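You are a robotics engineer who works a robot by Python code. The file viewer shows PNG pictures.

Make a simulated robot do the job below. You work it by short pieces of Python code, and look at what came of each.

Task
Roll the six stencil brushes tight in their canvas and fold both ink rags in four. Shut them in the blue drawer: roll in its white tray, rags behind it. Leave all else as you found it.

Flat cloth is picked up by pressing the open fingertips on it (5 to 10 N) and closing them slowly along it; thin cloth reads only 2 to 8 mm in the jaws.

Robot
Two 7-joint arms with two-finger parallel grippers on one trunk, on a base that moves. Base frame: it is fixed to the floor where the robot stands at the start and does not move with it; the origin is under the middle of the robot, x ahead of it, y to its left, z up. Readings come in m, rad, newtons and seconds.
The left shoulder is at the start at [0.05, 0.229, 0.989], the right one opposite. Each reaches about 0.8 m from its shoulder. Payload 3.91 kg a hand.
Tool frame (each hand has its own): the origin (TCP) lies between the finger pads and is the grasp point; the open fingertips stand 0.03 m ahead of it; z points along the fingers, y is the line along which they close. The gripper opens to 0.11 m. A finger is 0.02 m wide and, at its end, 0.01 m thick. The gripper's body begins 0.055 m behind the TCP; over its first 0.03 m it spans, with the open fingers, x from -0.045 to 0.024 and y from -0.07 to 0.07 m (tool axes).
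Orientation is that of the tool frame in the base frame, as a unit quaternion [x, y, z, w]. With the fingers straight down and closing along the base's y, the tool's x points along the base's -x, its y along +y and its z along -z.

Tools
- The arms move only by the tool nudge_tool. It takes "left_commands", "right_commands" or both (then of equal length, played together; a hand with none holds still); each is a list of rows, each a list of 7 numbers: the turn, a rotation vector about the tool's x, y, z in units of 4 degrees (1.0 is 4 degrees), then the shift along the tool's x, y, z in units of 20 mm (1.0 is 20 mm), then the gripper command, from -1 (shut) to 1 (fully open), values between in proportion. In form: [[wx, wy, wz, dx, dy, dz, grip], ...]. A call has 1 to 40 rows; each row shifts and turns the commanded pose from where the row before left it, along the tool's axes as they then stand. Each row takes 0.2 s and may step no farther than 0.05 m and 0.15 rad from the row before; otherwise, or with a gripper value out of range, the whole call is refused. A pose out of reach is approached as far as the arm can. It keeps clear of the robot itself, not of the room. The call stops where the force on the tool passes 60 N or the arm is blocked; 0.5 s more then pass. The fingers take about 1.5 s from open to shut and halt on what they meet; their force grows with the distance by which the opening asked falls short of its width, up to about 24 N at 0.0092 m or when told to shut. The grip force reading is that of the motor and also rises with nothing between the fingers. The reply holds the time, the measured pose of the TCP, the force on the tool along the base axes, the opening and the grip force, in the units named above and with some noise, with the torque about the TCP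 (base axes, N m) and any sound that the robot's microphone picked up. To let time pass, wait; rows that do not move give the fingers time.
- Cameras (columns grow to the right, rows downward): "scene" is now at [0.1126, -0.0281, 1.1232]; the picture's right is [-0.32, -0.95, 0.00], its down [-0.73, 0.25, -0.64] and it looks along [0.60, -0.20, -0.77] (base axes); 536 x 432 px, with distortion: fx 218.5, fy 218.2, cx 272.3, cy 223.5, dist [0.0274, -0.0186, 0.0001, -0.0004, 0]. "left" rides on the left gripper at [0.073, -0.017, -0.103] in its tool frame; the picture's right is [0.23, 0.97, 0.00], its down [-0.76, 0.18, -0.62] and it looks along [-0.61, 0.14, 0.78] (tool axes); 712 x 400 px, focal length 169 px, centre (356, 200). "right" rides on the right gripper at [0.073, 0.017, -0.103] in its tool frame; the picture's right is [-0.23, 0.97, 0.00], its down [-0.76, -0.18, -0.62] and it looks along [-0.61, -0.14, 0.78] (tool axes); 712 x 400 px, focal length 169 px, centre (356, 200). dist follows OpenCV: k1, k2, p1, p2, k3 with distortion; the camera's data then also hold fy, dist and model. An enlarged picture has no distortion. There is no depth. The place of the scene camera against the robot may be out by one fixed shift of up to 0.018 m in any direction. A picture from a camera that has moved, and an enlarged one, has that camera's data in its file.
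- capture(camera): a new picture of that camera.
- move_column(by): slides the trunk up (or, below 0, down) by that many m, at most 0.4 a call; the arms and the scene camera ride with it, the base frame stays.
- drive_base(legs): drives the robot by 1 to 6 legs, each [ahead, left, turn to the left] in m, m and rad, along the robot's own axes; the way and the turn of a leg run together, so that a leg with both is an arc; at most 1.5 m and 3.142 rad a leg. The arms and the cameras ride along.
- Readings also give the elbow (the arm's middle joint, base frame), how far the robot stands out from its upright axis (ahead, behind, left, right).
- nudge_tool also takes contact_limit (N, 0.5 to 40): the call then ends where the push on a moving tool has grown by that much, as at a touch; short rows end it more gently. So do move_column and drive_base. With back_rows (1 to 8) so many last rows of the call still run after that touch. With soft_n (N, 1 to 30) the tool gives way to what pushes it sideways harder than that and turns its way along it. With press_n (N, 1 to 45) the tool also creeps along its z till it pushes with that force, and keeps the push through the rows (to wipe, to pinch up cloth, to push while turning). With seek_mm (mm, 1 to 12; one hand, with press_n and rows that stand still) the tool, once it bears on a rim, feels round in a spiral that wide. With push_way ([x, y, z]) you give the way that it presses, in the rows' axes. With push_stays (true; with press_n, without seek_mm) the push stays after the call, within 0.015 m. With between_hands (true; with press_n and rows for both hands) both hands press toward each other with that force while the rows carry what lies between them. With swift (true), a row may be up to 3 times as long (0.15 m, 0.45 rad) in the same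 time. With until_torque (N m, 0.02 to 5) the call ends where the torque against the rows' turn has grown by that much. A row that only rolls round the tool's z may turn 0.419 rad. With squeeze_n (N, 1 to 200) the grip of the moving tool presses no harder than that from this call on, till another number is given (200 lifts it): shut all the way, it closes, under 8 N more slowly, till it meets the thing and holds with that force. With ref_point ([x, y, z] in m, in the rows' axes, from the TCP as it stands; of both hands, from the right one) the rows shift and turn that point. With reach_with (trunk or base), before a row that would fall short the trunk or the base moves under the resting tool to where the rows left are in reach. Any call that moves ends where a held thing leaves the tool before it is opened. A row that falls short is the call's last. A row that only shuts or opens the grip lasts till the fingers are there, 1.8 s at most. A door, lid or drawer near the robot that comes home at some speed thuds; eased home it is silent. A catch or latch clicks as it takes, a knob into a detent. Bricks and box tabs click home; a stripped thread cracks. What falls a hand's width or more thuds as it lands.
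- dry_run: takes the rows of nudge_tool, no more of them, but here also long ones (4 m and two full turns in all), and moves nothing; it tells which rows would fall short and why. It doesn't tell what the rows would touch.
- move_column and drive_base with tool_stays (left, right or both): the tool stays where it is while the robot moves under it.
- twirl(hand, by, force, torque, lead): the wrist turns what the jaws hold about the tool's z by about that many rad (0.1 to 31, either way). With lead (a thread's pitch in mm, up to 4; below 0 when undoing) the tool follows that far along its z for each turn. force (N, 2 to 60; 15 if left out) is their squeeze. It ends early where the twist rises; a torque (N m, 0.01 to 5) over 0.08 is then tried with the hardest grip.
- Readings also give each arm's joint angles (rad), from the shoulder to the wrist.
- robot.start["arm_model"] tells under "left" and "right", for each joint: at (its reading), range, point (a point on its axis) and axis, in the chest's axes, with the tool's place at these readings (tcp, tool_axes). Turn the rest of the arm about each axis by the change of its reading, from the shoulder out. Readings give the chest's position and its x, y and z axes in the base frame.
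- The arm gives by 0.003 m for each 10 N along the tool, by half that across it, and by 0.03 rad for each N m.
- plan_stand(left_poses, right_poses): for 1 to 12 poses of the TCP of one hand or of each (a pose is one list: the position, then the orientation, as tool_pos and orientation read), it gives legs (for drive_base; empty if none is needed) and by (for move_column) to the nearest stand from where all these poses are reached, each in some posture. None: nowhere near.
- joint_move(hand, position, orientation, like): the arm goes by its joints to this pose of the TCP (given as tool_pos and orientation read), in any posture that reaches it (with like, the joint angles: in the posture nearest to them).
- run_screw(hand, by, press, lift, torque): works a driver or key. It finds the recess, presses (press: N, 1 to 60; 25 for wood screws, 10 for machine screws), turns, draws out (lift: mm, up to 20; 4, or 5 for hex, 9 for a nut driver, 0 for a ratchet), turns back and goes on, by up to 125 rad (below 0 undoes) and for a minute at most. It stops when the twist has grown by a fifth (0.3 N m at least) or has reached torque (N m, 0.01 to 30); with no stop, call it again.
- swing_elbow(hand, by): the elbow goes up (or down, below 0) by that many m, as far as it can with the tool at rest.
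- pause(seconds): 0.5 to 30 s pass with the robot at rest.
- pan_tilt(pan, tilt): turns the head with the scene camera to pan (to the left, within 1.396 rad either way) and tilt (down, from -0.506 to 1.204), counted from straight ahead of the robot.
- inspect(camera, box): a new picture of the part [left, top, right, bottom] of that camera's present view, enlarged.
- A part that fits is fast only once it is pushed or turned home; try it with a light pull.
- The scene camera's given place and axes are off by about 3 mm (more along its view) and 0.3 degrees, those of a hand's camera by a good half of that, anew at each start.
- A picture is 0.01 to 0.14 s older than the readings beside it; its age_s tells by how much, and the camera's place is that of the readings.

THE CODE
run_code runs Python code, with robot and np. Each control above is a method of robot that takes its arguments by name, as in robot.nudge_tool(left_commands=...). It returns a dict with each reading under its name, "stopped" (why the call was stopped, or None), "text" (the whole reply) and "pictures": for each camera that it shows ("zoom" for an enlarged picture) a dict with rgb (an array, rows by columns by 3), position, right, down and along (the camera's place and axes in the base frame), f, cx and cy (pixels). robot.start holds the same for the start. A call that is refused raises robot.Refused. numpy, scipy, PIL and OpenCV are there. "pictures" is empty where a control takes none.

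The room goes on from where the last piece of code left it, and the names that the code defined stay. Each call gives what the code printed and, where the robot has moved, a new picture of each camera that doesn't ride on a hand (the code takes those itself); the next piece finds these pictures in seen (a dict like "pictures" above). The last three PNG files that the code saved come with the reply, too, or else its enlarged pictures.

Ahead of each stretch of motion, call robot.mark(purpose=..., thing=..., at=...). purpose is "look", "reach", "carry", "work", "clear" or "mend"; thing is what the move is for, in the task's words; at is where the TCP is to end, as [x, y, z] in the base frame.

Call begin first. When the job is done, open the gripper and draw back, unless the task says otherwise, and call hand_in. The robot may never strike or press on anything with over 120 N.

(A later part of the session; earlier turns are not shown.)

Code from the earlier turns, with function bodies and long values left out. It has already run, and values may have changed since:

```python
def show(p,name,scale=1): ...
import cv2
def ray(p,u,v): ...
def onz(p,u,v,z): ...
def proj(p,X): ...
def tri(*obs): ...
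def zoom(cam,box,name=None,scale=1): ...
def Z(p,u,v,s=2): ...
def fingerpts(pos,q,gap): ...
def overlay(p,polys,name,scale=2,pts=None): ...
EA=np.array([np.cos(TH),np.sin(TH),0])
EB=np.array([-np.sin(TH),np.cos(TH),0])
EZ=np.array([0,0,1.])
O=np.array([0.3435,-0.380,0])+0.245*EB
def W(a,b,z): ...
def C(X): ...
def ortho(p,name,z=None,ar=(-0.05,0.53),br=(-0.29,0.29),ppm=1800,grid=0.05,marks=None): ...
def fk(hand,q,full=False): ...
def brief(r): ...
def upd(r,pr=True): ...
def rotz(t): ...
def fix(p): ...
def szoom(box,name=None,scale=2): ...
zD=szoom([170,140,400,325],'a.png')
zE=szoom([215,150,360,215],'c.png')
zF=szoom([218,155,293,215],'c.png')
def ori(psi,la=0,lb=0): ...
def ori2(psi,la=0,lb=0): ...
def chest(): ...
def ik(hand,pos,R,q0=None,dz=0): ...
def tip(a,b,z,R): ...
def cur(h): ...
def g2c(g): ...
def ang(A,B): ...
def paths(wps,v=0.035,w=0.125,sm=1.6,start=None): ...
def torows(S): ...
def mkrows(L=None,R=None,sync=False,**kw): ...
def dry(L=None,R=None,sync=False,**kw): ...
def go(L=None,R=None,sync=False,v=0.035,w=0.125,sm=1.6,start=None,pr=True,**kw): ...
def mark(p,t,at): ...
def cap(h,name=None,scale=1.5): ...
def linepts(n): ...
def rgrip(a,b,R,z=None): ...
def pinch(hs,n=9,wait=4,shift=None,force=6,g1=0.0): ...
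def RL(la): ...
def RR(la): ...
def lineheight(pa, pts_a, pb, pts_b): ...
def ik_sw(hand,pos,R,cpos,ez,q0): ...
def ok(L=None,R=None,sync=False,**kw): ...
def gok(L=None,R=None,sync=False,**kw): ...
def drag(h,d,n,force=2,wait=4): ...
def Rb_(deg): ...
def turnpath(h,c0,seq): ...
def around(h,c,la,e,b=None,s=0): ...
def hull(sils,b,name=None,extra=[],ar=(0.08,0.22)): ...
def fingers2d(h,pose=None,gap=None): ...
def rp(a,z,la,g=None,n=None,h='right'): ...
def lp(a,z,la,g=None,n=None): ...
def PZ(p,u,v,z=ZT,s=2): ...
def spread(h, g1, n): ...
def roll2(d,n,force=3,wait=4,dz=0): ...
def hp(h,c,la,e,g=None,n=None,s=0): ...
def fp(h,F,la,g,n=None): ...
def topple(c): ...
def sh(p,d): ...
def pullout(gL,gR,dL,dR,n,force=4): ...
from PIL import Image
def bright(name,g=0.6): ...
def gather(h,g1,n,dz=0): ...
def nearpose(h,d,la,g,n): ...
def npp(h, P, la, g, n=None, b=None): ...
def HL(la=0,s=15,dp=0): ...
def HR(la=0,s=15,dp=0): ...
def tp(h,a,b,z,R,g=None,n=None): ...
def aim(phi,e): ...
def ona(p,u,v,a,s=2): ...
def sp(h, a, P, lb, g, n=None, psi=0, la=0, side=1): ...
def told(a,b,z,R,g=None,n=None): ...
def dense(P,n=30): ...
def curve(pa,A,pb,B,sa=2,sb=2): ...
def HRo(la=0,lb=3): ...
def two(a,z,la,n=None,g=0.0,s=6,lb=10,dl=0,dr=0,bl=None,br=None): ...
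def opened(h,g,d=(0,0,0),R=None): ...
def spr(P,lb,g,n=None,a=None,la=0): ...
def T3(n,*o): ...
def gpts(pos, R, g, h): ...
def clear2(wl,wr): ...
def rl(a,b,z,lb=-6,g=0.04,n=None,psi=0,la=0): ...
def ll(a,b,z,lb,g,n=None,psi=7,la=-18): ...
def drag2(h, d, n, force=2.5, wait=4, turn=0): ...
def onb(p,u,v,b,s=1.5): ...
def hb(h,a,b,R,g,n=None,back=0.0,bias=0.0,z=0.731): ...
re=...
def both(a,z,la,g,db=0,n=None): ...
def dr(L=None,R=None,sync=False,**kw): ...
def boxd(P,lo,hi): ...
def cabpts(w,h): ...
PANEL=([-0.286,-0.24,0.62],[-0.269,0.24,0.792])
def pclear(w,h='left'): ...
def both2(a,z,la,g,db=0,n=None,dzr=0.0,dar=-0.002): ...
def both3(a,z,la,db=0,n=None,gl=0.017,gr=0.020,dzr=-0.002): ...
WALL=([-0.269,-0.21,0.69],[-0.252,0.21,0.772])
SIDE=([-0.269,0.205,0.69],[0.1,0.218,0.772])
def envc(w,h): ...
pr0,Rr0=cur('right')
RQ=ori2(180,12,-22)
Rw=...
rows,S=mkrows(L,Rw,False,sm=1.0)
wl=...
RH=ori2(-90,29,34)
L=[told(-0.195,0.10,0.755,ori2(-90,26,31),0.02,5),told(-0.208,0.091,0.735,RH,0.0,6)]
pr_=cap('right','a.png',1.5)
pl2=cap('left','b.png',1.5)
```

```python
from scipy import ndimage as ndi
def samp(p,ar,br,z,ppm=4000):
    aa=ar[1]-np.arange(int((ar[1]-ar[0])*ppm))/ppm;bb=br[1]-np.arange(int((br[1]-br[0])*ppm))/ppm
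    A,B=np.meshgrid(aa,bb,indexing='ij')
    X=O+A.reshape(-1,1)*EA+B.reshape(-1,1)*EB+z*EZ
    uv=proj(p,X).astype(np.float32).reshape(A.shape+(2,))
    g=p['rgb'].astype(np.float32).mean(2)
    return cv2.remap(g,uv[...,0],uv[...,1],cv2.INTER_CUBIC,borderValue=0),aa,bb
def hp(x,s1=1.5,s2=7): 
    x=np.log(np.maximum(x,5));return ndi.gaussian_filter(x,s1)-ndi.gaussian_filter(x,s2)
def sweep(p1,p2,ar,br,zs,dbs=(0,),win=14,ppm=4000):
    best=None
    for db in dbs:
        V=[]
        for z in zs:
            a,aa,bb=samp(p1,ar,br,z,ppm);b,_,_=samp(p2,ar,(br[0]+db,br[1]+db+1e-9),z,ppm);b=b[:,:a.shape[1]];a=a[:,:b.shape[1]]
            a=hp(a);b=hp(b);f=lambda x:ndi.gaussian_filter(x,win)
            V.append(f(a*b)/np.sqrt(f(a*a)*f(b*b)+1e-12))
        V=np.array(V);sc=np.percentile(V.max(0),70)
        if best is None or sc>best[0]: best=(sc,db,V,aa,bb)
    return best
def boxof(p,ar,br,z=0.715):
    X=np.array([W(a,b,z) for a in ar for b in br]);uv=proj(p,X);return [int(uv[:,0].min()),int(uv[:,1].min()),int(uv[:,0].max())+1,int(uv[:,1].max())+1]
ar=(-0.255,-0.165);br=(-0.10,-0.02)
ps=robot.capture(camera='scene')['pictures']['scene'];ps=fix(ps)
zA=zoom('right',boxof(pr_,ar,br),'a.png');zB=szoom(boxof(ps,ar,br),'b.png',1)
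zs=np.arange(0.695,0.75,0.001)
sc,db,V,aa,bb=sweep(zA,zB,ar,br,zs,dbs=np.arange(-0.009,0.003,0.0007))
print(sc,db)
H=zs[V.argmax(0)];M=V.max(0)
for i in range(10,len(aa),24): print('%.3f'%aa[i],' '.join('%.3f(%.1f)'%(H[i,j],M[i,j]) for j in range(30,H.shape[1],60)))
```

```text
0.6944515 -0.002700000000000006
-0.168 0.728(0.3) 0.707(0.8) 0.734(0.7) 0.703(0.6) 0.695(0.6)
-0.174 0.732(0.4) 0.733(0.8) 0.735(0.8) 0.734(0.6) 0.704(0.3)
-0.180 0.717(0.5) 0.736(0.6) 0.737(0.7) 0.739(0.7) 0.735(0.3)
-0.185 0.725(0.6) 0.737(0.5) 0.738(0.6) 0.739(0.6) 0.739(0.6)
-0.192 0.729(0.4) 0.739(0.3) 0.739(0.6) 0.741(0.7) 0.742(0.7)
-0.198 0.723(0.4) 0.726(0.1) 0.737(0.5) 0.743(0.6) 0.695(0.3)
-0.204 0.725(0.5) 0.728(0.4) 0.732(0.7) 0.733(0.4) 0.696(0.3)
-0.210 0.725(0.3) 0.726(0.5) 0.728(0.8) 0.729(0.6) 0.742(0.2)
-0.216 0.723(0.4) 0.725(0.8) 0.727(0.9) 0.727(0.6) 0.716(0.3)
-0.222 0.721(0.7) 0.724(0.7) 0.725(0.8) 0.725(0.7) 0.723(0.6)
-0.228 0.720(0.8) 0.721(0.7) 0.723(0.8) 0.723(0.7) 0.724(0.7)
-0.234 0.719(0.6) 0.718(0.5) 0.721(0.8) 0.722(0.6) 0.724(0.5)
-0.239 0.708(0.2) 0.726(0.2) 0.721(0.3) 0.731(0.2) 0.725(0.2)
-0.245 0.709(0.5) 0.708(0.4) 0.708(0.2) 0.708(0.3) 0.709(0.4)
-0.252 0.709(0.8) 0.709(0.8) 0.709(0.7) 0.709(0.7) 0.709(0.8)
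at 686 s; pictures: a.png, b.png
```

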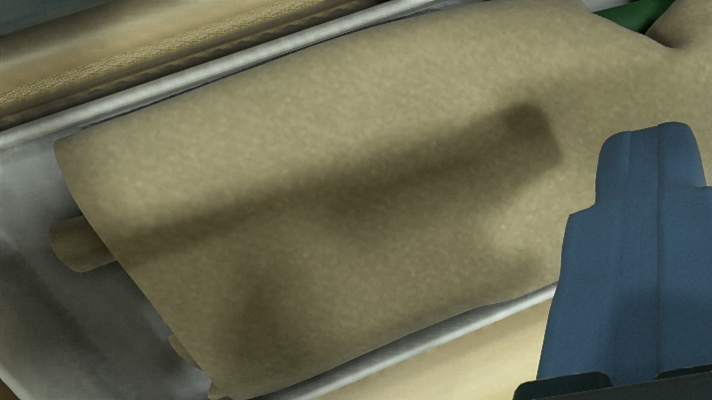

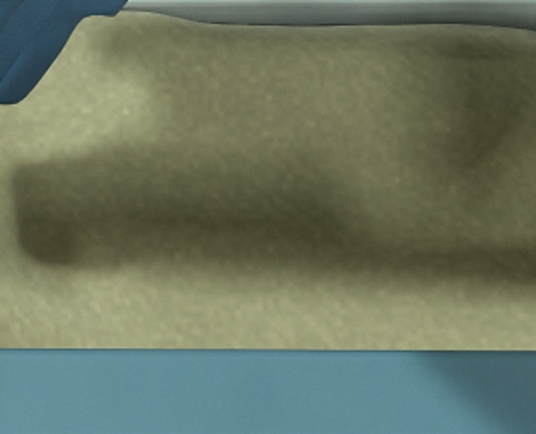

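```python
def hmap(camA,pA,camB,pB,ar,br,zs,dbs,step=0.008,win=10):
    zA=zoom(camA,boxof(pA,ar,br)) if camA!='scene' else szoom(boxof(pA,ar,br))
    zB=zoom(camB,boxof(pB,ar,br)) if camB!='scene' else szoom(boxof(pB,ar,br))
    sc,db,V,aa,bb=sweep(zA,zB,ar,br,zs,dbs=dbs,win=win)
    H=zs[V.argmax(0)];M=V.max(0);k=int(step*4000)
    print('score %.2f db %.4f'%(sc,db));js=range(k//2,H.shape[1],k)
    print('       '+' '.join('%5.0f'%(bb[j]*1000) for j in js))
    for i in range(8,len(aa),24): print('%6.3f '%aa[i]+' '.join(('%5.0f'%(H[i,j]*1000) if M[i,j]>0.55 else '    .') for j in js))
hmap('right',pr_,'left',pl2,(-0.255,-0.165),(0.0,0.11),zs,np.arange(-0.008,0.008,0.0008))
hmap('right',pr_,'scene',ps,(-0.255,-0.165),(0.02,0.11),zs,np.arange(-0.008,0.002,0.0008))
hmap('right',pr_,'scene',ps,(-0.255,-0.165),(-0.14,-0.06),zs,np.arange(-0.008,0.002,0.0008))
hmap('right',pr_,'left',pl2,(-0.255,-0.165),(-0.06,0.02),zs,np.arange(-0.008,0.008,0.0008))
```

```text
score 0.51 db -0.0080
         106    98    90    82    74    66    58    50    42    34    26    18    10     2
-0.167   749   695   697   719   718     .   702     .   716   744   745     .     .     .
-0.173     .   695     .     .     .     .     .     .     .     .     .     .     .     .
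-0.179     .     .   695     .     .     .     .     .     .     .     .     .     .     .
-0.185     .     .   695     .     .   706     .     .     .     .     .     .     .     .
-0.191     .     .   695   696     .     .     .     .     .     .     .     .     .     .
-0.197     .     .     .     .     .   707     .     .     .     .     .     .     .   701
-0.203     .     .     .   699     .     .     .     .     .     .     .     .     .     .
-0.209     .     .     .   700   700     .     .     .     .     .     .     .     .   727
-0.215     .     .   720   702     .     .     .     .   723   724     .     .     .     .
-0.221     .   739   739     .     .     .     .     .     .   722   724     .     .     .
-0.227     .     .   721     .     .     .     .     .     .   722   719     .     .     .
-0.233     .     .     .     .     .     .     .     .     .     .   715   712     .     .
-0.239     .     .     .     .     .     .     .     .   707     .     .   711     .     .
-0.245     .     .     .     .     .     .   711     .   742     .   733     .     .     .
-0.251     .   715     .     .   702     .     .   728   729   717   717   717   717     .
score 0.67 db 0.0008
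         106    98    90    82    74    66    58    50    42    34    26
-0.167   733   733   733   734   735   736   734   736     .     .     .
-0.173   734   735   736   736   737   738   738   740   740     .     .
-0.179   736   736   737   737   738   739   728   728   728   744     .
-0.185     .     .     .   732   737   736   730   730   730   732     .
-0.191     .     .     .   714   741   742   739   727     .     .     .
-0.197     .     .     .     .   716   750     .     .     .     .     .
-0.203     .     .     .   750   717   719   728     .     .     .     .
-0.209   704   704     .   748   719     .     .     .   738   739     .
-0.215     .   705   748   750     .     .     .     .     .   741     .
-0.221     .   705   748   750     .     .     .     .     .     .   743
-0.227     .     .     .     .     .     .     .     .     .     .   739
-0.233     .   704     .     .     .     .     .     .     .     .     .
-0.239     .     .     .     .     .     .     .     .     .     .     .
-0.245     .     .     .     .     .     .     .     .     .     .     .
-0.251   710   706     .     .     .     .     .   705   705   706   706
score 0.72 db -0.0048
         -64   -72   -80   -88   -96  -104  -112  -120  -128  -136
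-0.167   704   703   704   704   704     .     .     .   719   710
-0.173   738   739   740   738     .     .     .     .     .     .
-0.179   740   741   742   742   743   740     .     .   731   718
-0.185   738   740   740   741   741   740     .     .     .     .
-0.191     .   743   743   743   743   744     .     .     .     .
-0.197     .     .     .   739   736     .     .     .     .   731
-0.203     .     .     .   734   731     .     .     .     .   730
-0.209     .     .     .   732   730   729     .   711   707   743
-0.215     .     .     .   727   727   726     .   714   711     .
-0.221   733     .     .   725   725   725   723     .   714     .
-0.227     .     .   724   724   724   723   722   715   714     .
-0.233     .     .   721   722   722   722   722   714   713     .
-0.239     .     .     .     .     .     .     .   715   715     .
-0.245     .     .     .     .     .     .     .     .     .     .
-0.251   709   709   708   709   709   710   709     .   710   723
Traceback (most recent call last):
  File "code269", line 12, in <module>
    hmap('right',pr_,'left',pl2,(-0.255,-0.165),(-0.06,0.02),zs,np.arange(-0.008,0.008,0.0008))
    ~~~~^^^^^^^^^^^^^^^^^^^^^^^^^^^^^^^^^^^^^^^^^^^^^^^^^^^^^^^^^^^^^^^^^^^^^^^^^^^^^^^^^^^^^^^
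  File "code269", line 3, in hmap
    zB=zoom(camB,boxof(pB,ar,br)) if camB!='scene' else szoom(boxof(pB,ar,br))
       ~~~~^^^^^^^^^^^^^^^^^^^^^^
  File "code2", line 27, in zoom
    z=robot.inspect(camera=cam,box=box)['pictures']['zoom']
      ~~~~~~~~~~~~~^^^^^^^^^^^^^^^^^^^^
Refused: -38 is not a number from 0 to 400
at 686 s; pictures: 1153_zoom.png, 1154_zoom.png, 1155_zoom.png
```

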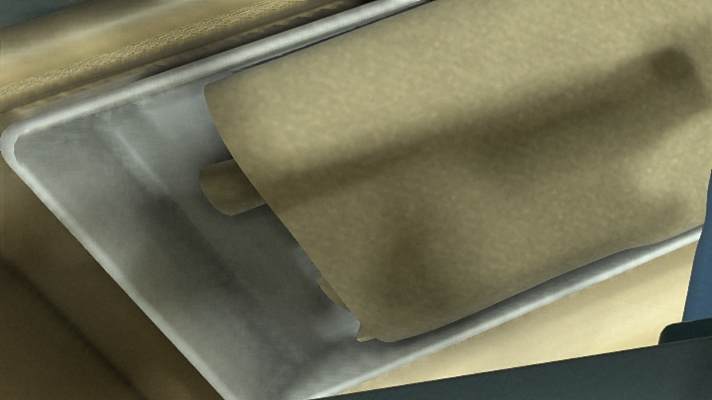

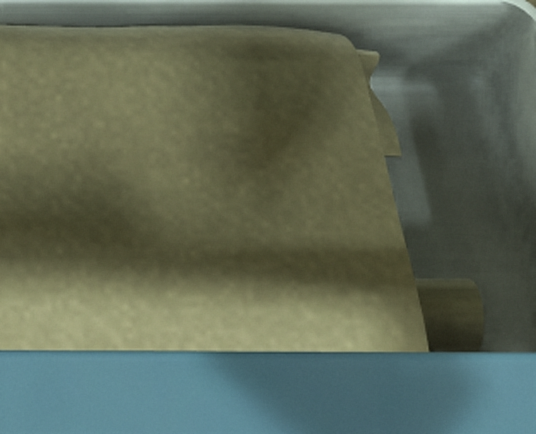

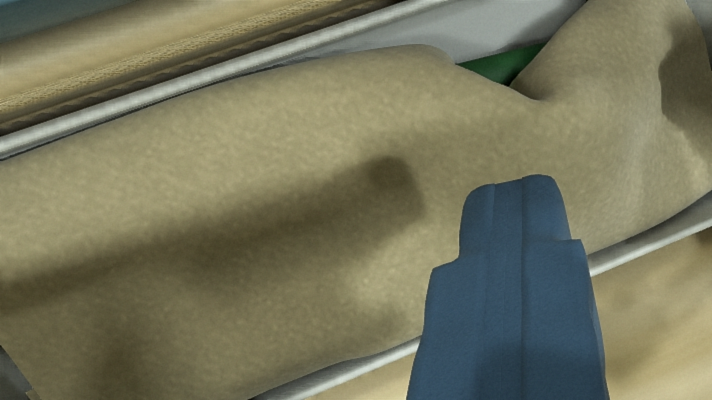

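```python
SIDER=([-0.269,-0.218,0.69],[0.1,-0.205,0.772]);TABLE=([-0.15,-1.0,0.74],[0.5,-0.26,0.785]);SLAB=([0,-0.27,0.797],[0.49,0.247,0.835])
def envr(w,h='right'):
    G=np.vstack(cabpts(w,h));return [round(boxd(G,*B),3) for B in (PANEL,WALL,SIDER,SIDE,TABLE,SLAB)]
RV=ori2(180,4,-45)
Rw=[told(-0.19,-0.09,0.80,ori2(180,8,-32),0.0),told(-0.16,-0.205,0.805,RV,0.0)]
rows,S=mkrows(None,Rw,False);print([envr(s) for s in S['right'][::2]])
w=Rw[-1];print('cam',C(w[0]+w[1]@np.array([0.073,0.017,-0.103])))
mark('look','brush roll',w[0])
r=gok(None,Rw)
pr_=cap('right','a.png',1.5)
zr=zoom('right',boxof(pr_,(-0.265,-0.16),(-0.16,-0.07),0.715),'b.png',2)
```

```text
[[0.05, 0.033, 0.121, 0.186, 0.168, 0.144], [0.056, 0.039, 0.091, 0.22, 0.135, 0.142], [0.067, 0.054, 0.06, 0.278, 0.085, 0.137], [0.081, 0.068, 0.053, 0.337, 0.04, 0.126], [0.096, 0.082, 0.021, 0.392, 0.03, 0.114]]
cam [-0.2254 -0.287   0.9159]
rows 9 t=688.4 stop None
  r tip [-0.1592 -0.2049  0.8051] err [0.7 0.1 0. ] 0.4deg F [-1.2 -0.3  0.2] gap 0.0000 gf 18.9 q [ 1.25  1.46 -1.42  1.99 -0.9   1.14 -2.8 ]
   ["right joints allow a turn about the tool's z of: [5.76, -0.175]"]
at 688 s; pictures: scene, a.png, b.png
```

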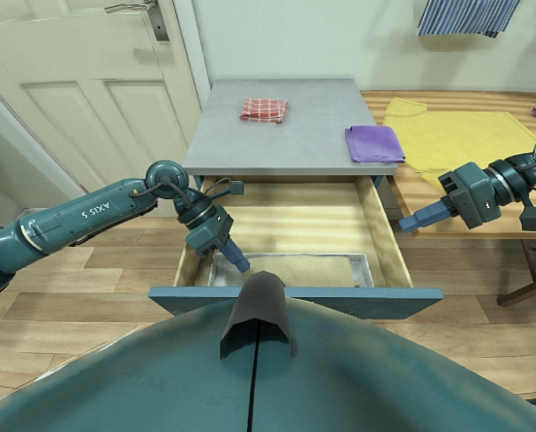

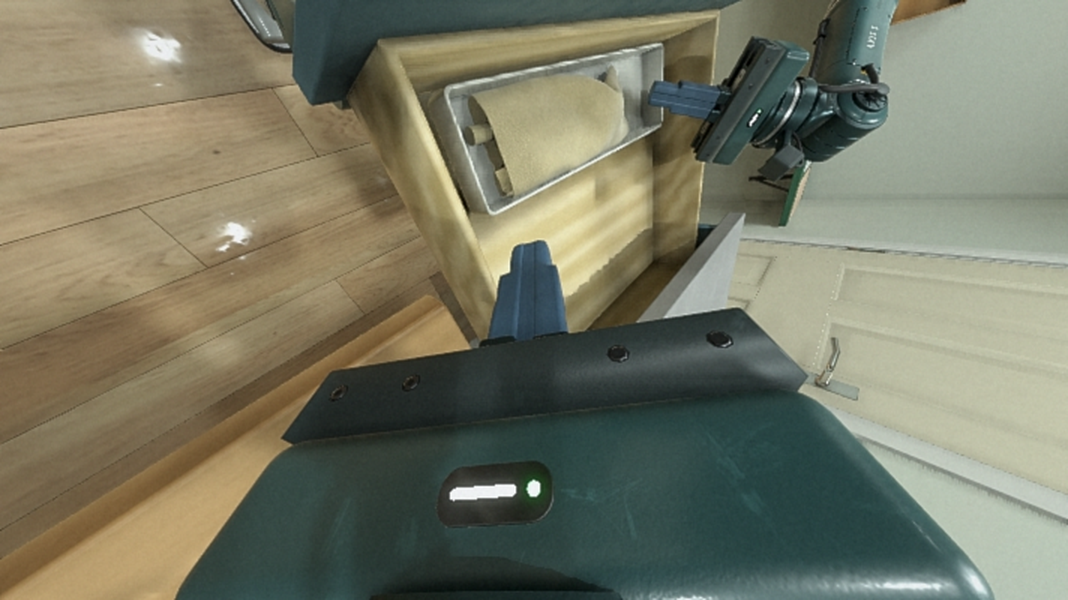

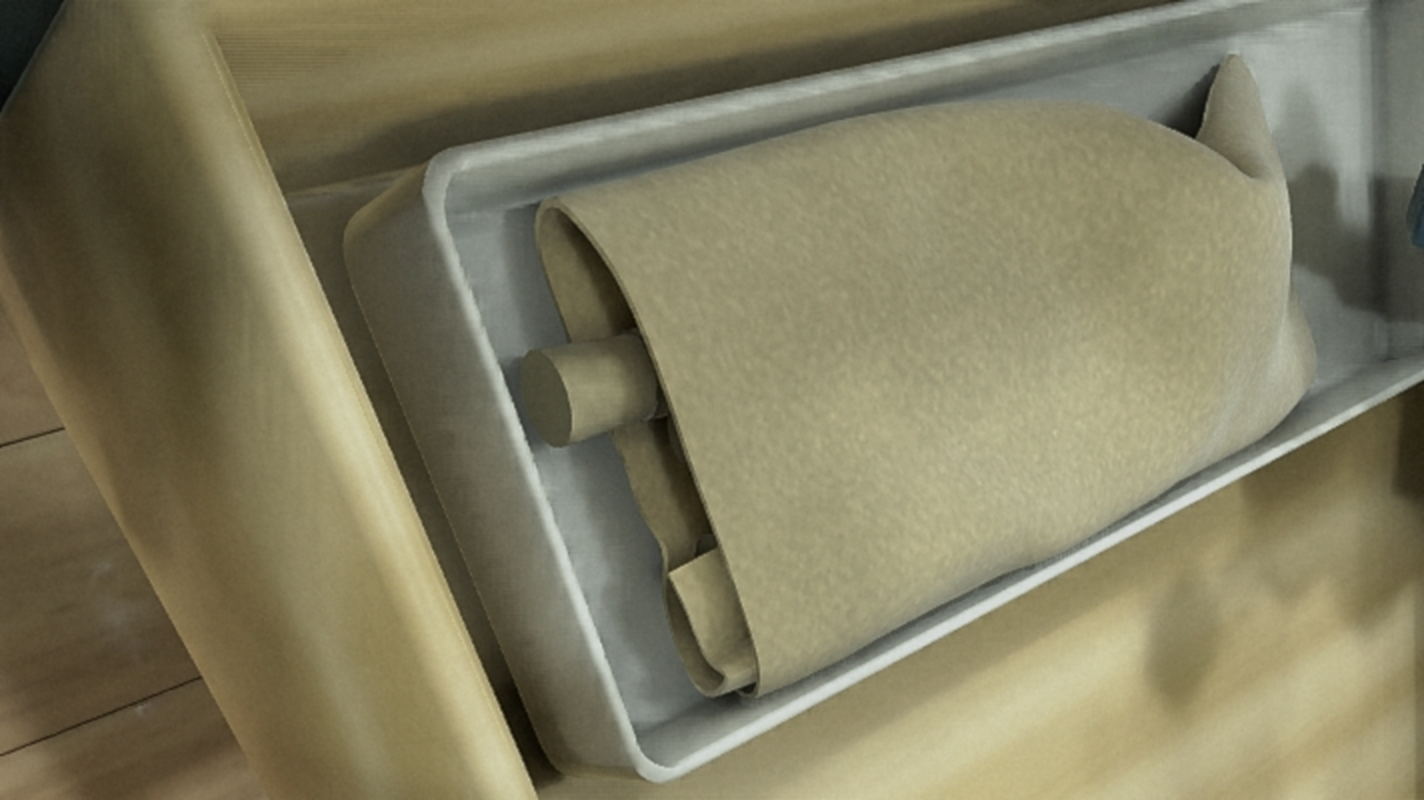

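```python
zr=zoom('right',[298,52,368,136],None)
im=(255*(zr['rgb']/255.)**0.6).astype(np.uint8)
Image.fromarray(im).resize((1424,800),Image.BICUBIC).save('a.png')
def onb(p,u,v,b,s=2):
    pp,uu,vv=Z(p,u,v,s);X0=C(pp['position']);X1=C(onz(pp,uu,vv,0.7));t=(b-X0[1])/(X1[1]-X0[1]);return X0+t*(X1-X0)
print(zr['rgb'].shape)
```

```text
(400, 712, 3)
at 688 s; pictures: a.png
```

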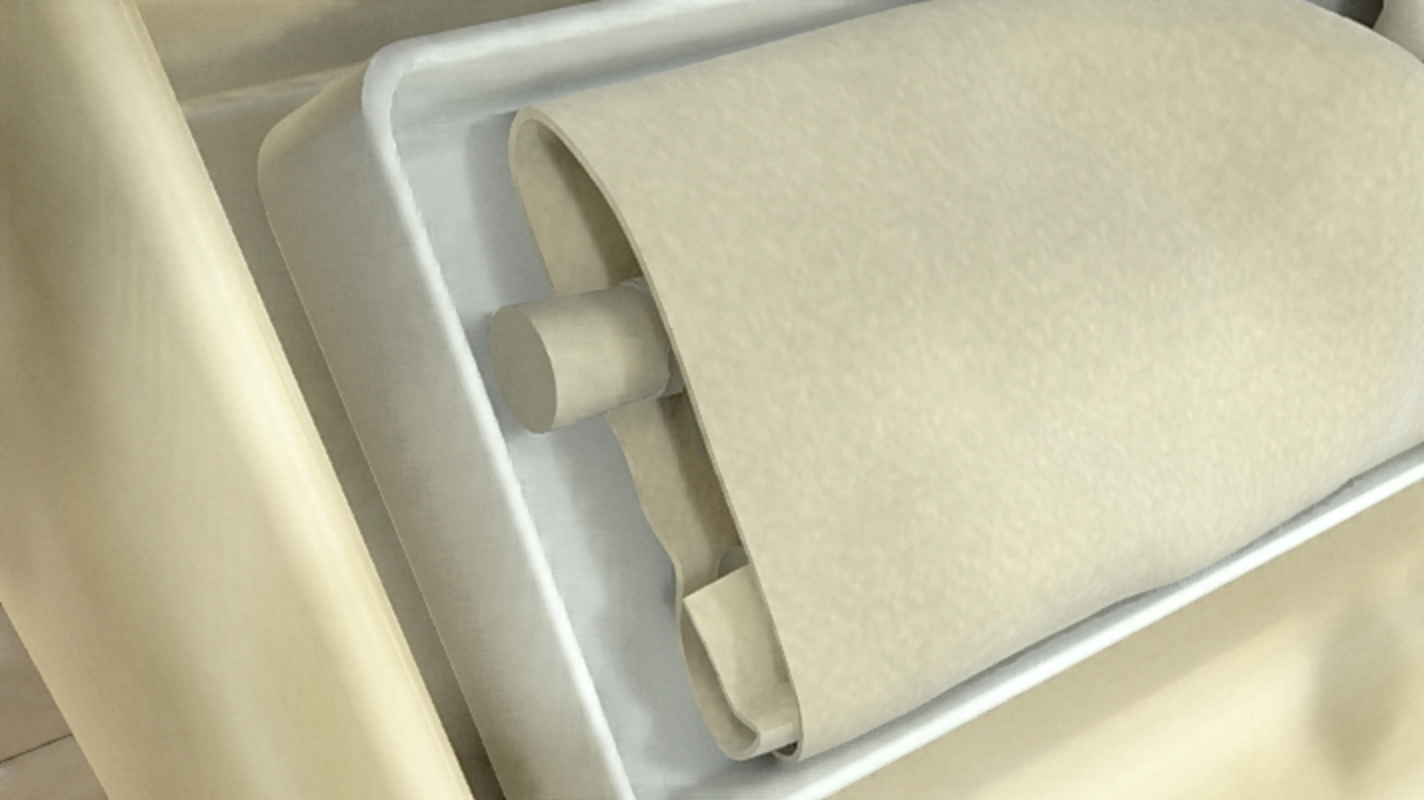

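```python
pts=[(686,598),(705,660),(730,715),(757,742),(745,757),(720,745),(695,690),(680,620),(678,565),(645,510),(610,415),(555,290),(520,200),(513,140),(530,112),(570,140),(610,200),(645,280),(690,410),(740,550),(780,670),(800,730),(797,755),(775,750)]
for b in(-0.124,):
    P=np.array([onb(zr,u,v,b) for u,v in pts]);print(np.round(P[:,[0,2]],3).tolist(),np.linalg.norm(np.diff(P,axis=0),axis=1).sum())
print('head',onb(zr,522,368,-0.138))
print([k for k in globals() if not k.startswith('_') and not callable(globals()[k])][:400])
```

```text
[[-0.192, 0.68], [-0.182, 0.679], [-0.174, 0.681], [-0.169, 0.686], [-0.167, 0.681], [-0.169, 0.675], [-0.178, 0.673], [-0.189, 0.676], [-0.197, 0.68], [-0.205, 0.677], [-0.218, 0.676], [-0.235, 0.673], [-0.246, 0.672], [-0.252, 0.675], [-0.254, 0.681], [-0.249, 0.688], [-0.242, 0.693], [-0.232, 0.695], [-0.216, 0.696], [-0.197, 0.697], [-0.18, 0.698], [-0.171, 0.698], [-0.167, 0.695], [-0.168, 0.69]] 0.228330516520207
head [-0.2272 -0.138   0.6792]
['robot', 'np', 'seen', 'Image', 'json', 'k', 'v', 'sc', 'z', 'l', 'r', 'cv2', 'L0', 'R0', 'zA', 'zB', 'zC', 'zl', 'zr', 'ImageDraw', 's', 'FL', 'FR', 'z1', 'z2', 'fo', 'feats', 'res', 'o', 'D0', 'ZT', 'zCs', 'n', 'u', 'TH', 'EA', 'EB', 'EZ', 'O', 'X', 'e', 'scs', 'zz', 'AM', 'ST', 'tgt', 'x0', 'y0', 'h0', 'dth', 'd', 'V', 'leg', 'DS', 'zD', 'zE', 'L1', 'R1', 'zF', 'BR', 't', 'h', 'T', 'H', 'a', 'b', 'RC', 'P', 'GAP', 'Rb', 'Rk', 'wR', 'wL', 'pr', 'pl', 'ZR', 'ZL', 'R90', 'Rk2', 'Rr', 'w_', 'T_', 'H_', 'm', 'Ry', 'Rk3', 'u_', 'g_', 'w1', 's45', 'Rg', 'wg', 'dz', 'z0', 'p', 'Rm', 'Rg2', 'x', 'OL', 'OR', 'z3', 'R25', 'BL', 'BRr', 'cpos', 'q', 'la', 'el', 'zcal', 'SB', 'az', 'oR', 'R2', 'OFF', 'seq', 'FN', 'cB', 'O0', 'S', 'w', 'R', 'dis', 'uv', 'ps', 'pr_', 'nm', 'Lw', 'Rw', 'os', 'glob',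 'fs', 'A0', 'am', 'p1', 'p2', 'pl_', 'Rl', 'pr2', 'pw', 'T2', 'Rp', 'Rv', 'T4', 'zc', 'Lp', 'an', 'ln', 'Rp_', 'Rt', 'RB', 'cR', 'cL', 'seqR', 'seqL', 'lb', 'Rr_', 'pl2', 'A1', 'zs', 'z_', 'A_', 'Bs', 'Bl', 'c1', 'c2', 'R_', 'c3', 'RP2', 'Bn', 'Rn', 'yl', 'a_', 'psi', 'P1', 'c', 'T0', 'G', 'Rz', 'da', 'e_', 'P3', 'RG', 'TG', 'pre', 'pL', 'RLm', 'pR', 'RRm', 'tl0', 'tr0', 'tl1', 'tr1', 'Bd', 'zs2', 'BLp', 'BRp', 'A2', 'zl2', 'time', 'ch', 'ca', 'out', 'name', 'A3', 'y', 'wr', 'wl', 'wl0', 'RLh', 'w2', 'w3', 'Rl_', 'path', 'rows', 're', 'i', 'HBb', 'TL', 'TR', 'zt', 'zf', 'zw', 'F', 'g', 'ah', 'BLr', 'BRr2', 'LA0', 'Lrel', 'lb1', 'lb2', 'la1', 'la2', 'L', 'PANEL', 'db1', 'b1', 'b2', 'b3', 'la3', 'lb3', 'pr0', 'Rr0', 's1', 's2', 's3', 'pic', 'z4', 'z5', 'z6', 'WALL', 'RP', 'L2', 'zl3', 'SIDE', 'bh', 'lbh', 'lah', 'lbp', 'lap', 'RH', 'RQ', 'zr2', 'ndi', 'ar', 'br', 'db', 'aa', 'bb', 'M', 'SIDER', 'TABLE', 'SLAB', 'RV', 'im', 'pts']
at 688 s; pictures: none, as the robot has not moved
```

```python
print(PZ(zr,385,55,0.713),PZ(zr,530,112,0.705),PZ(zr,555,290,0.694),PZ(zr,645,510,0.694),PZ(zr,522,368,0.703),PZ(zr,780,670,0.735))
for k in ['zC','zD','zE','zF','zCs','scs','zcal','zc','zt','L1','R1']:
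    v_=globals()[k];print(k,type(v_), v_['rgb'].shape if isinstance(v_,dict) and 'rgb' in v_ else '')
Image.fromarray(zD['rgb']).resize((1072,868),Image.BICUBIC).save('a.png')
Image.fromarray(zE['rgb']).resize((1072,868),Image.BICUBIC).save('b.png')
Image.fromarray(zF['rgb']).resize((1072,868),Image.BICUBIC).save('c.png')
```

```text
[-0.2577 -0.1621  0.713 ] [-0.251  -0.1405  0.705 ] [-0.2339 -0.1382  0.694 ] [-0.2064 -0.1359  0.694 ] [-0.2269 -0.153   0.703 ] [-0.1875 -0.1519  0.735 ]
zC <class 'dict'> (434, 536, 3)
zD <class 'dict'> (434, 536, 3)
zE <class 'dict'> (434, 536, 3)
zF <class 'dict'> (434, 536, 3)
zCs <class 'dict'> (434, 536, 3)
scs <class 'dict'> (432, 536, 3)
zcal <class 'dict'> (434, 536, 3)
zc <class 'numpy.ndarray'> 
zt <class 'numpy.float64'> 
L1 <class 'dict'> (400, 712, 3)
R1 <class 'dict'> (400, 712, 3)
at 688 s; pictures: a.png, b.png, c.png
```

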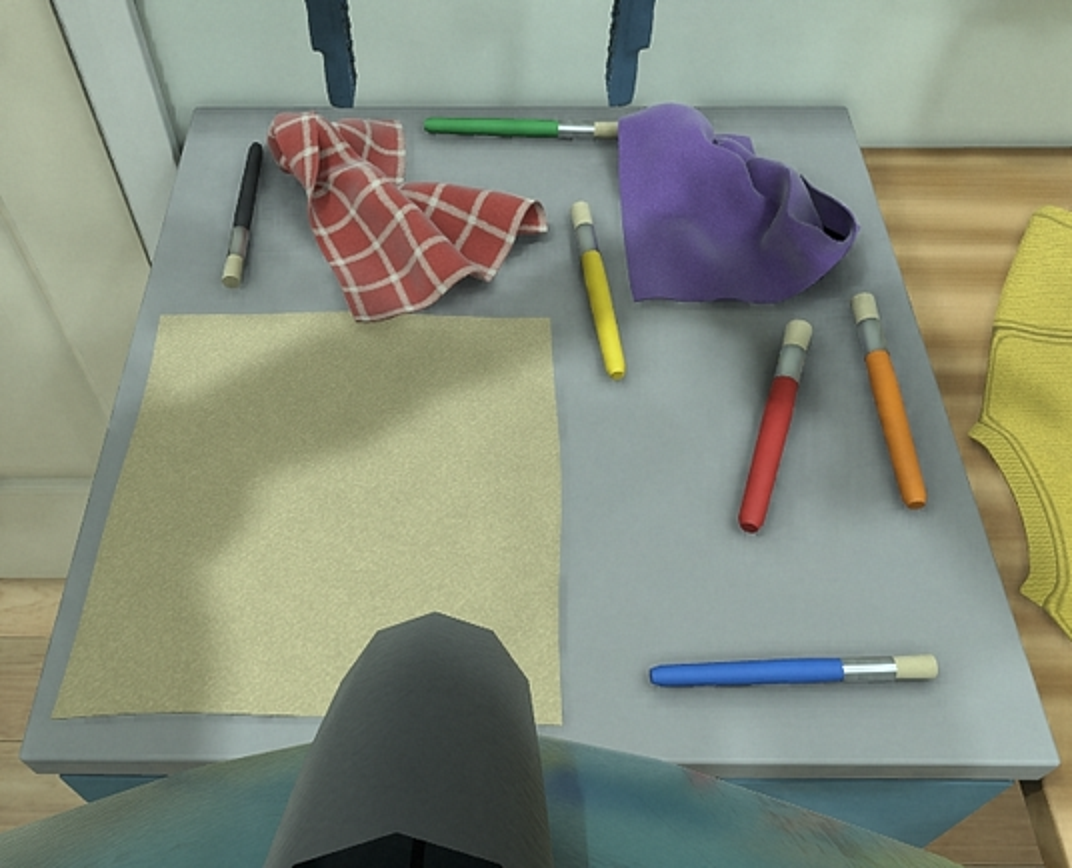

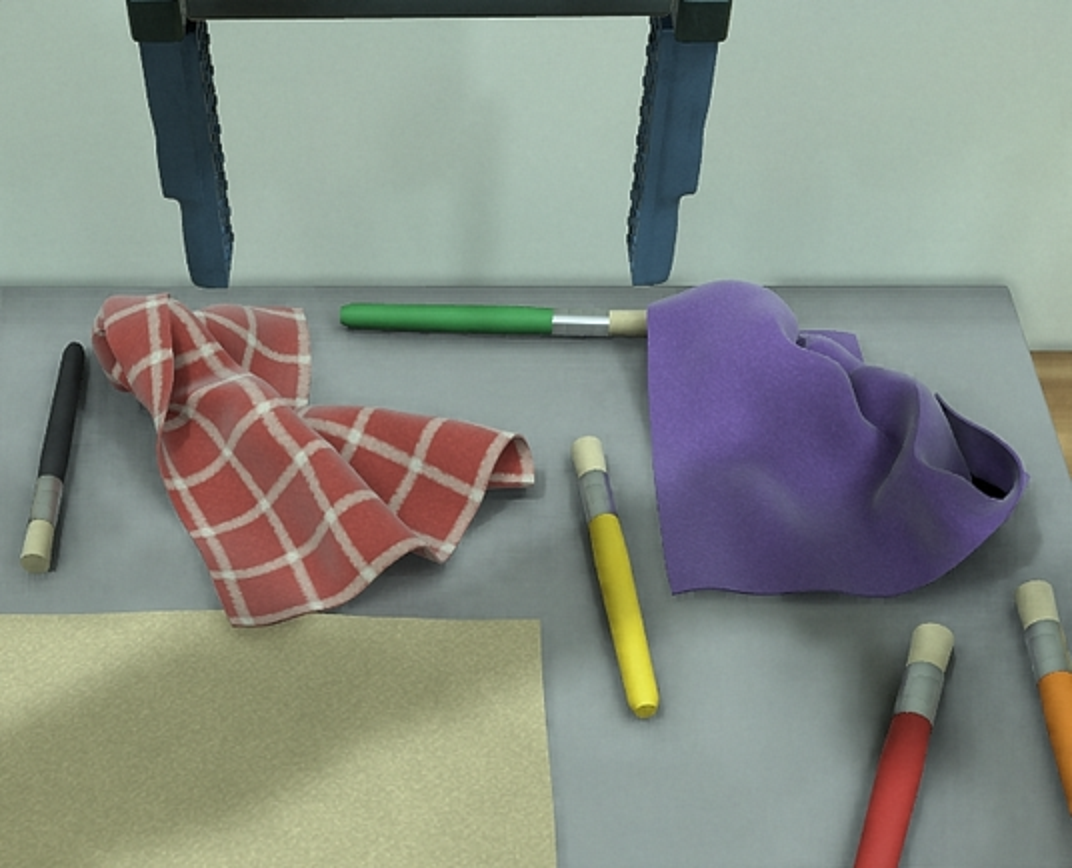

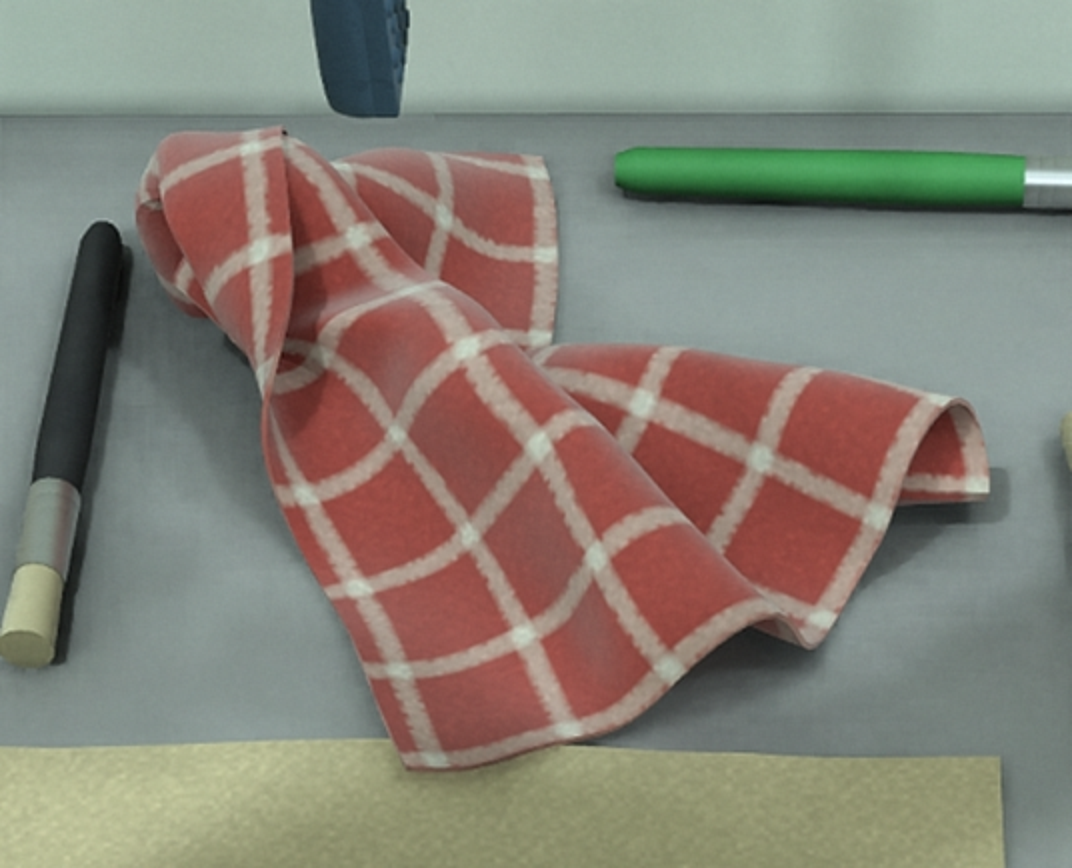

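```python
import linecache
ks=sorted([k for k in linecache.cache if k.startswith('code')],key=lambda s:int(s[4:]))
print(len(ks),ks[0],ks[-1])
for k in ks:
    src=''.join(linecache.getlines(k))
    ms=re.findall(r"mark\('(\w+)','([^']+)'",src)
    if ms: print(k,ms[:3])
```

```text
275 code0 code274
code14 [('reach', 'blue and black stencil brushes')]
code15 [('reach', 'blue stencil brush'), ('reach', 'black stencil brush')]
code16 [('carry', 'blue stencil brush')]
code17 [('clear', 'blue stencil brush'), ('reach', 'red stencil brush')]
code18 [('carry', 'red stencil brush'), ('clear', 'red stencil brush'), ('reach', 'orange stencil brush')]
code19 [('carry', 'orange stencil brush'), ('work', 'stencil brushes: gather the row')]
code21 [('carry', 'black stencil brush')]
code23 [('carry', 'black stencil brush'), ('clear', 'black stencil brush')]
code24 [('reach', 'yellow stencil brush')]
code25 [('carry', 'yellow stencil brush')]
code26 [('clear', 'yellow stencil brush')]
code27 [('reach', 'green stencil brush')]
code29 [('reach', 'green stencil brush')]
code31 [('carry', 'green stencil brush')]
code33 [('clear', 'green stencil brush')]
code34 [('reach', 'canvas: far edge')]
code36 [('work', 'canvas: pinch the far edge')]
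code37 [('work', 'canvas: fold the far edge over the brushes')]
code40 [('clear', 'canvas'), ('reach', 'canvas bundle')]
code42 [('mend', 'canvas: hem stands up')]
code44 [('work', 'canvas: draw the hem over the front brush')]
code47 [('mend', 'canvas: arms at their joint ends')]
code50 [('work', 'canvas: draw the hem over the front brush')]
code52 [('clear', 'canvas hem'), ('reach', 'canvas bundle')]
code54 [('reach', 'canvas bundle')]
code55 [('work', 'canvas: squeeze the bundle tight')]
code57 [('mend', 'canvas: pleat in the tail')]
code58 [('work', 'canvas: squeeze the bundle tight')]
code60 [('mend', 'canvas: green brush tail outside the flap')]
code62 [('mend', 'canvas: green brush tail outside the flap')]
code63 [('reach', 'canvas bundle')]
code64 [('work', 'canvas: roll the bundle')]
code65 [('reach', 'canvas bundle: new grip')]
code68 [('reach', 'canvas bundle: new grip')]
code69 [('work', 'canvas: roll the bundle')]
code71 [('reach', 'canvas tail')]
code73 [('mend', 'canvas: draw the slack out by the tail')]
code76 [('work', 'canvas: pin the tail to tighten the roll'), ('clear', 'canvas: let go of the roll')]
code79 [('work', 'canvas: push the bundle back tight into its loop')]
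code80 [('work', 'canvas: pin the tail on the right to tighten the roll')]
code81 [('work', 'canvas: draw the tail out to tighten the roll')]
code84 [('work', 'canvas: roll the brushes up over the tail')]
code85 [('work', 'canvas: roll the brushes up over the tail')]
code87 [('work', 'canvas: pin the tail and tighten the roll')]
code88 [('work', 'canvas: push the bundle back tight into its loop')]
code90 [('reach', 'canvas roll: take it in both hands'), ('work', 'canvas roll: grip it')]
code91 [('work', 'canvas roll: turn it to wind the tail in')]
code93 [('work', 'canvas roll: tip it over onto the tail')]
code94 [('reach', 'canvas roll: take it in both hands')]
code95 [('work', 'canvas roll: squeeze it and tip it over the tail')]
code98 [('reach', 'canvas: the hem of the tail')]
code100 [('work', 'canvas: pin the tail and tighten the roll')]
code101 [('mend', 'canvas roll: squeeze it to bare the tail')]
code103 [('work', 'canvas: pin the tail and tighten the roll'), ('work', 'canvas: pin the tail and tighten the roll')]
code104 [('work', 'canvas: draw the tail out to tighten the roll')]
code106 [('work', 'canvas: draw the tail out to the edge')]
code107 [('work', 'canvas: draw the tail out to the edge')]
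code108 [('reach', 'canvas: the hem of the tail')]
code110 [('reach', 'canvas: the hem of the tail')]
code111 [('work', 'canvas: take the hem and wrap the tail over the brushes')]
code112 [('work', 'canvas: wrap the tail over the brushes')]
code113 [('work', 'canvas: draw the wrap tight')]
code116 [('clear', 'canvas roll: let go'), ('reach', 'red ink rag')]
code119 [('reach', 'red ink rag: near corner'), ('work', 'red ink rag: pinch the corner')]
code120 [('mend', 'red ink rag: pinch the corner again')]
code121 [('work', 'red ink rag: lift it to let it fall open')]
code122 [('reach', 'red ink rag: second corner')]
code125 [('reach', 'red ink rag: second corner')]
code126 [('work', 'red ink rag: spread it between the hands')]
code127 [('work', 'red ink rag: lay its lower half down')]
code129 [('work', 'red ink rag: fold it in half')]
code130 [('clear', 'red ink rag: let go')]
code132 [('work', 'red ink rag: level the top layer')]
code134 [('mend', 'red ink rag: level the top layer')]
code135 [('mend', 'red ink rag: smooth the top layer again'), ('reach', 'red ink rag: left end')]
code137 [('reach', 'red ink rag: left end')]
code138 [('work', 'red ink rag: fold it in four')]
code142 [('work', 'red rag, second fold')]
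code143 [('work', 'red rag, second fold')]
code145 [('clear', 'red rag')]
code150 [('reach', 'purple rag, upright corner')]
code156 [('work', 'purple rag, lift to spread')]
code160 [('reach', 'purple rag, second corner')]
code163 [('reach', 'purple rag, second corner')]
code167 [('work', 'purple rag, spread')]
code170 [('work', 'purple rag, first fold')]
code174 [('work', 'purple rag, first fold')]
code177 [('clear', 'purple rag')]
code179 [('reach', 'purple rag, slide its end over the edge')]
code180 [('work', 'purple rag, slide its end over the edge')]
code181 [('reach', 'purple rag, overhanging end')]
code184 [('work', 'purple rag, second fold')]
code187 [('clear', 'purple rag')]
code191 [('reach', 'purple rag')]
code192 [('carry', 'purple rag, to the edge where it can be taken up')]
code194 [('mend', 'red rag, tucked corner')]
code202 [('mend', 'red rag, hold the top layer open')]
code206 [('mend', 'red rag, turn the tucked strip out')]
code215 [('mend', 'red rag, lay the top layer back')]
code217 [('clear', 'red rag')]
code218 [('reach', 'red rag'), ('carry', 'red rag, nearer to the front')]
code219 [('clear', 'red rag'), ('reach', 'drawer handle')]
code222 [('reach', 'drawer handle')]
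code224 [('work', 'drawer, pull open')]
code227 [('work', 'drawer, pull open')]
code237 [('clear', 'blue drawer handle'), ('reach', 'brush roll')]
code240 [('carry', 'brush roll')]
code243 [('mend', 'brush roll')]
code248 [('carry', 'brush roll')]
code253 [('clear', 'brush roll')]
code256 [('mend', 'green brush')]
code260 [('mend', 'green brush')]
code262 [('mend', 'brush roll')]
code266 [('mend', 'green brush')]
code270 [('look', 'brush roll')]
at 688 s; pictures: none, as the robot has not moved
```

```python
RO=ori2(90,8,-20)
bO=-0.058
mark('mend','canvas: outer flap',told(-0.186,bO,0.727,RO)[0])
Rw=[told(-0.17,-0.14,0.80,ori2(140,6,-32),0.02),told(-0.178,-0.075,0.78,ori2(100,8,-22),0.046),told(-0.182,bO-0.004,0.758,RO,0.046)]
L=[told(-0.195,0.092,0.765,ori2(-90,22,30),0.02,6),told(-0.185,0.075,0.78,ori2(-90,15,25),0.04,6)]
rows,S=mkrows(L,Rw,False);print(min(min(clear2(a,b)) for a,b in zip(S['left'],S['right'])),min(min(envr(s)) for s in S['right']))
r=gok(L,Rw)
pr_=cap('right','a.png',1.5);pl2=cap('left','b.png',1.5);z2=szoom([205,225,385,300],'c.png',2)
```

```text
0.052 0.019
rows 15 t=691.9 stop None
  l tip [-0.185   0.0755  0.7802] err [-0.1  0.5  0.2] 0.3deg F [ 0.2 -0.6  0.2] gap 0.0391 gf 0.0 q [ 1.09  0.65 -1.16  2.04 -1.52  1.47 -0.2 ]
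  r tip [-0.1825 -0.0616  0.7578] err [-0.4  0.5 -0.2] 0.4deg F [-1.2 -0.3  0.4] gap 0.0456 gf 0.1 q [ 1.51  0.88 -1.68  2.15 -1.44  1.17 -0.32]
   ["left joints allow a turn about the tool's z of: [2.793, -3.142]", "right joints allow a turn about the tool's z of: [3.316, -2.618]"]
at 692 s; pictures: scene, a.png, b.png, c.png
```

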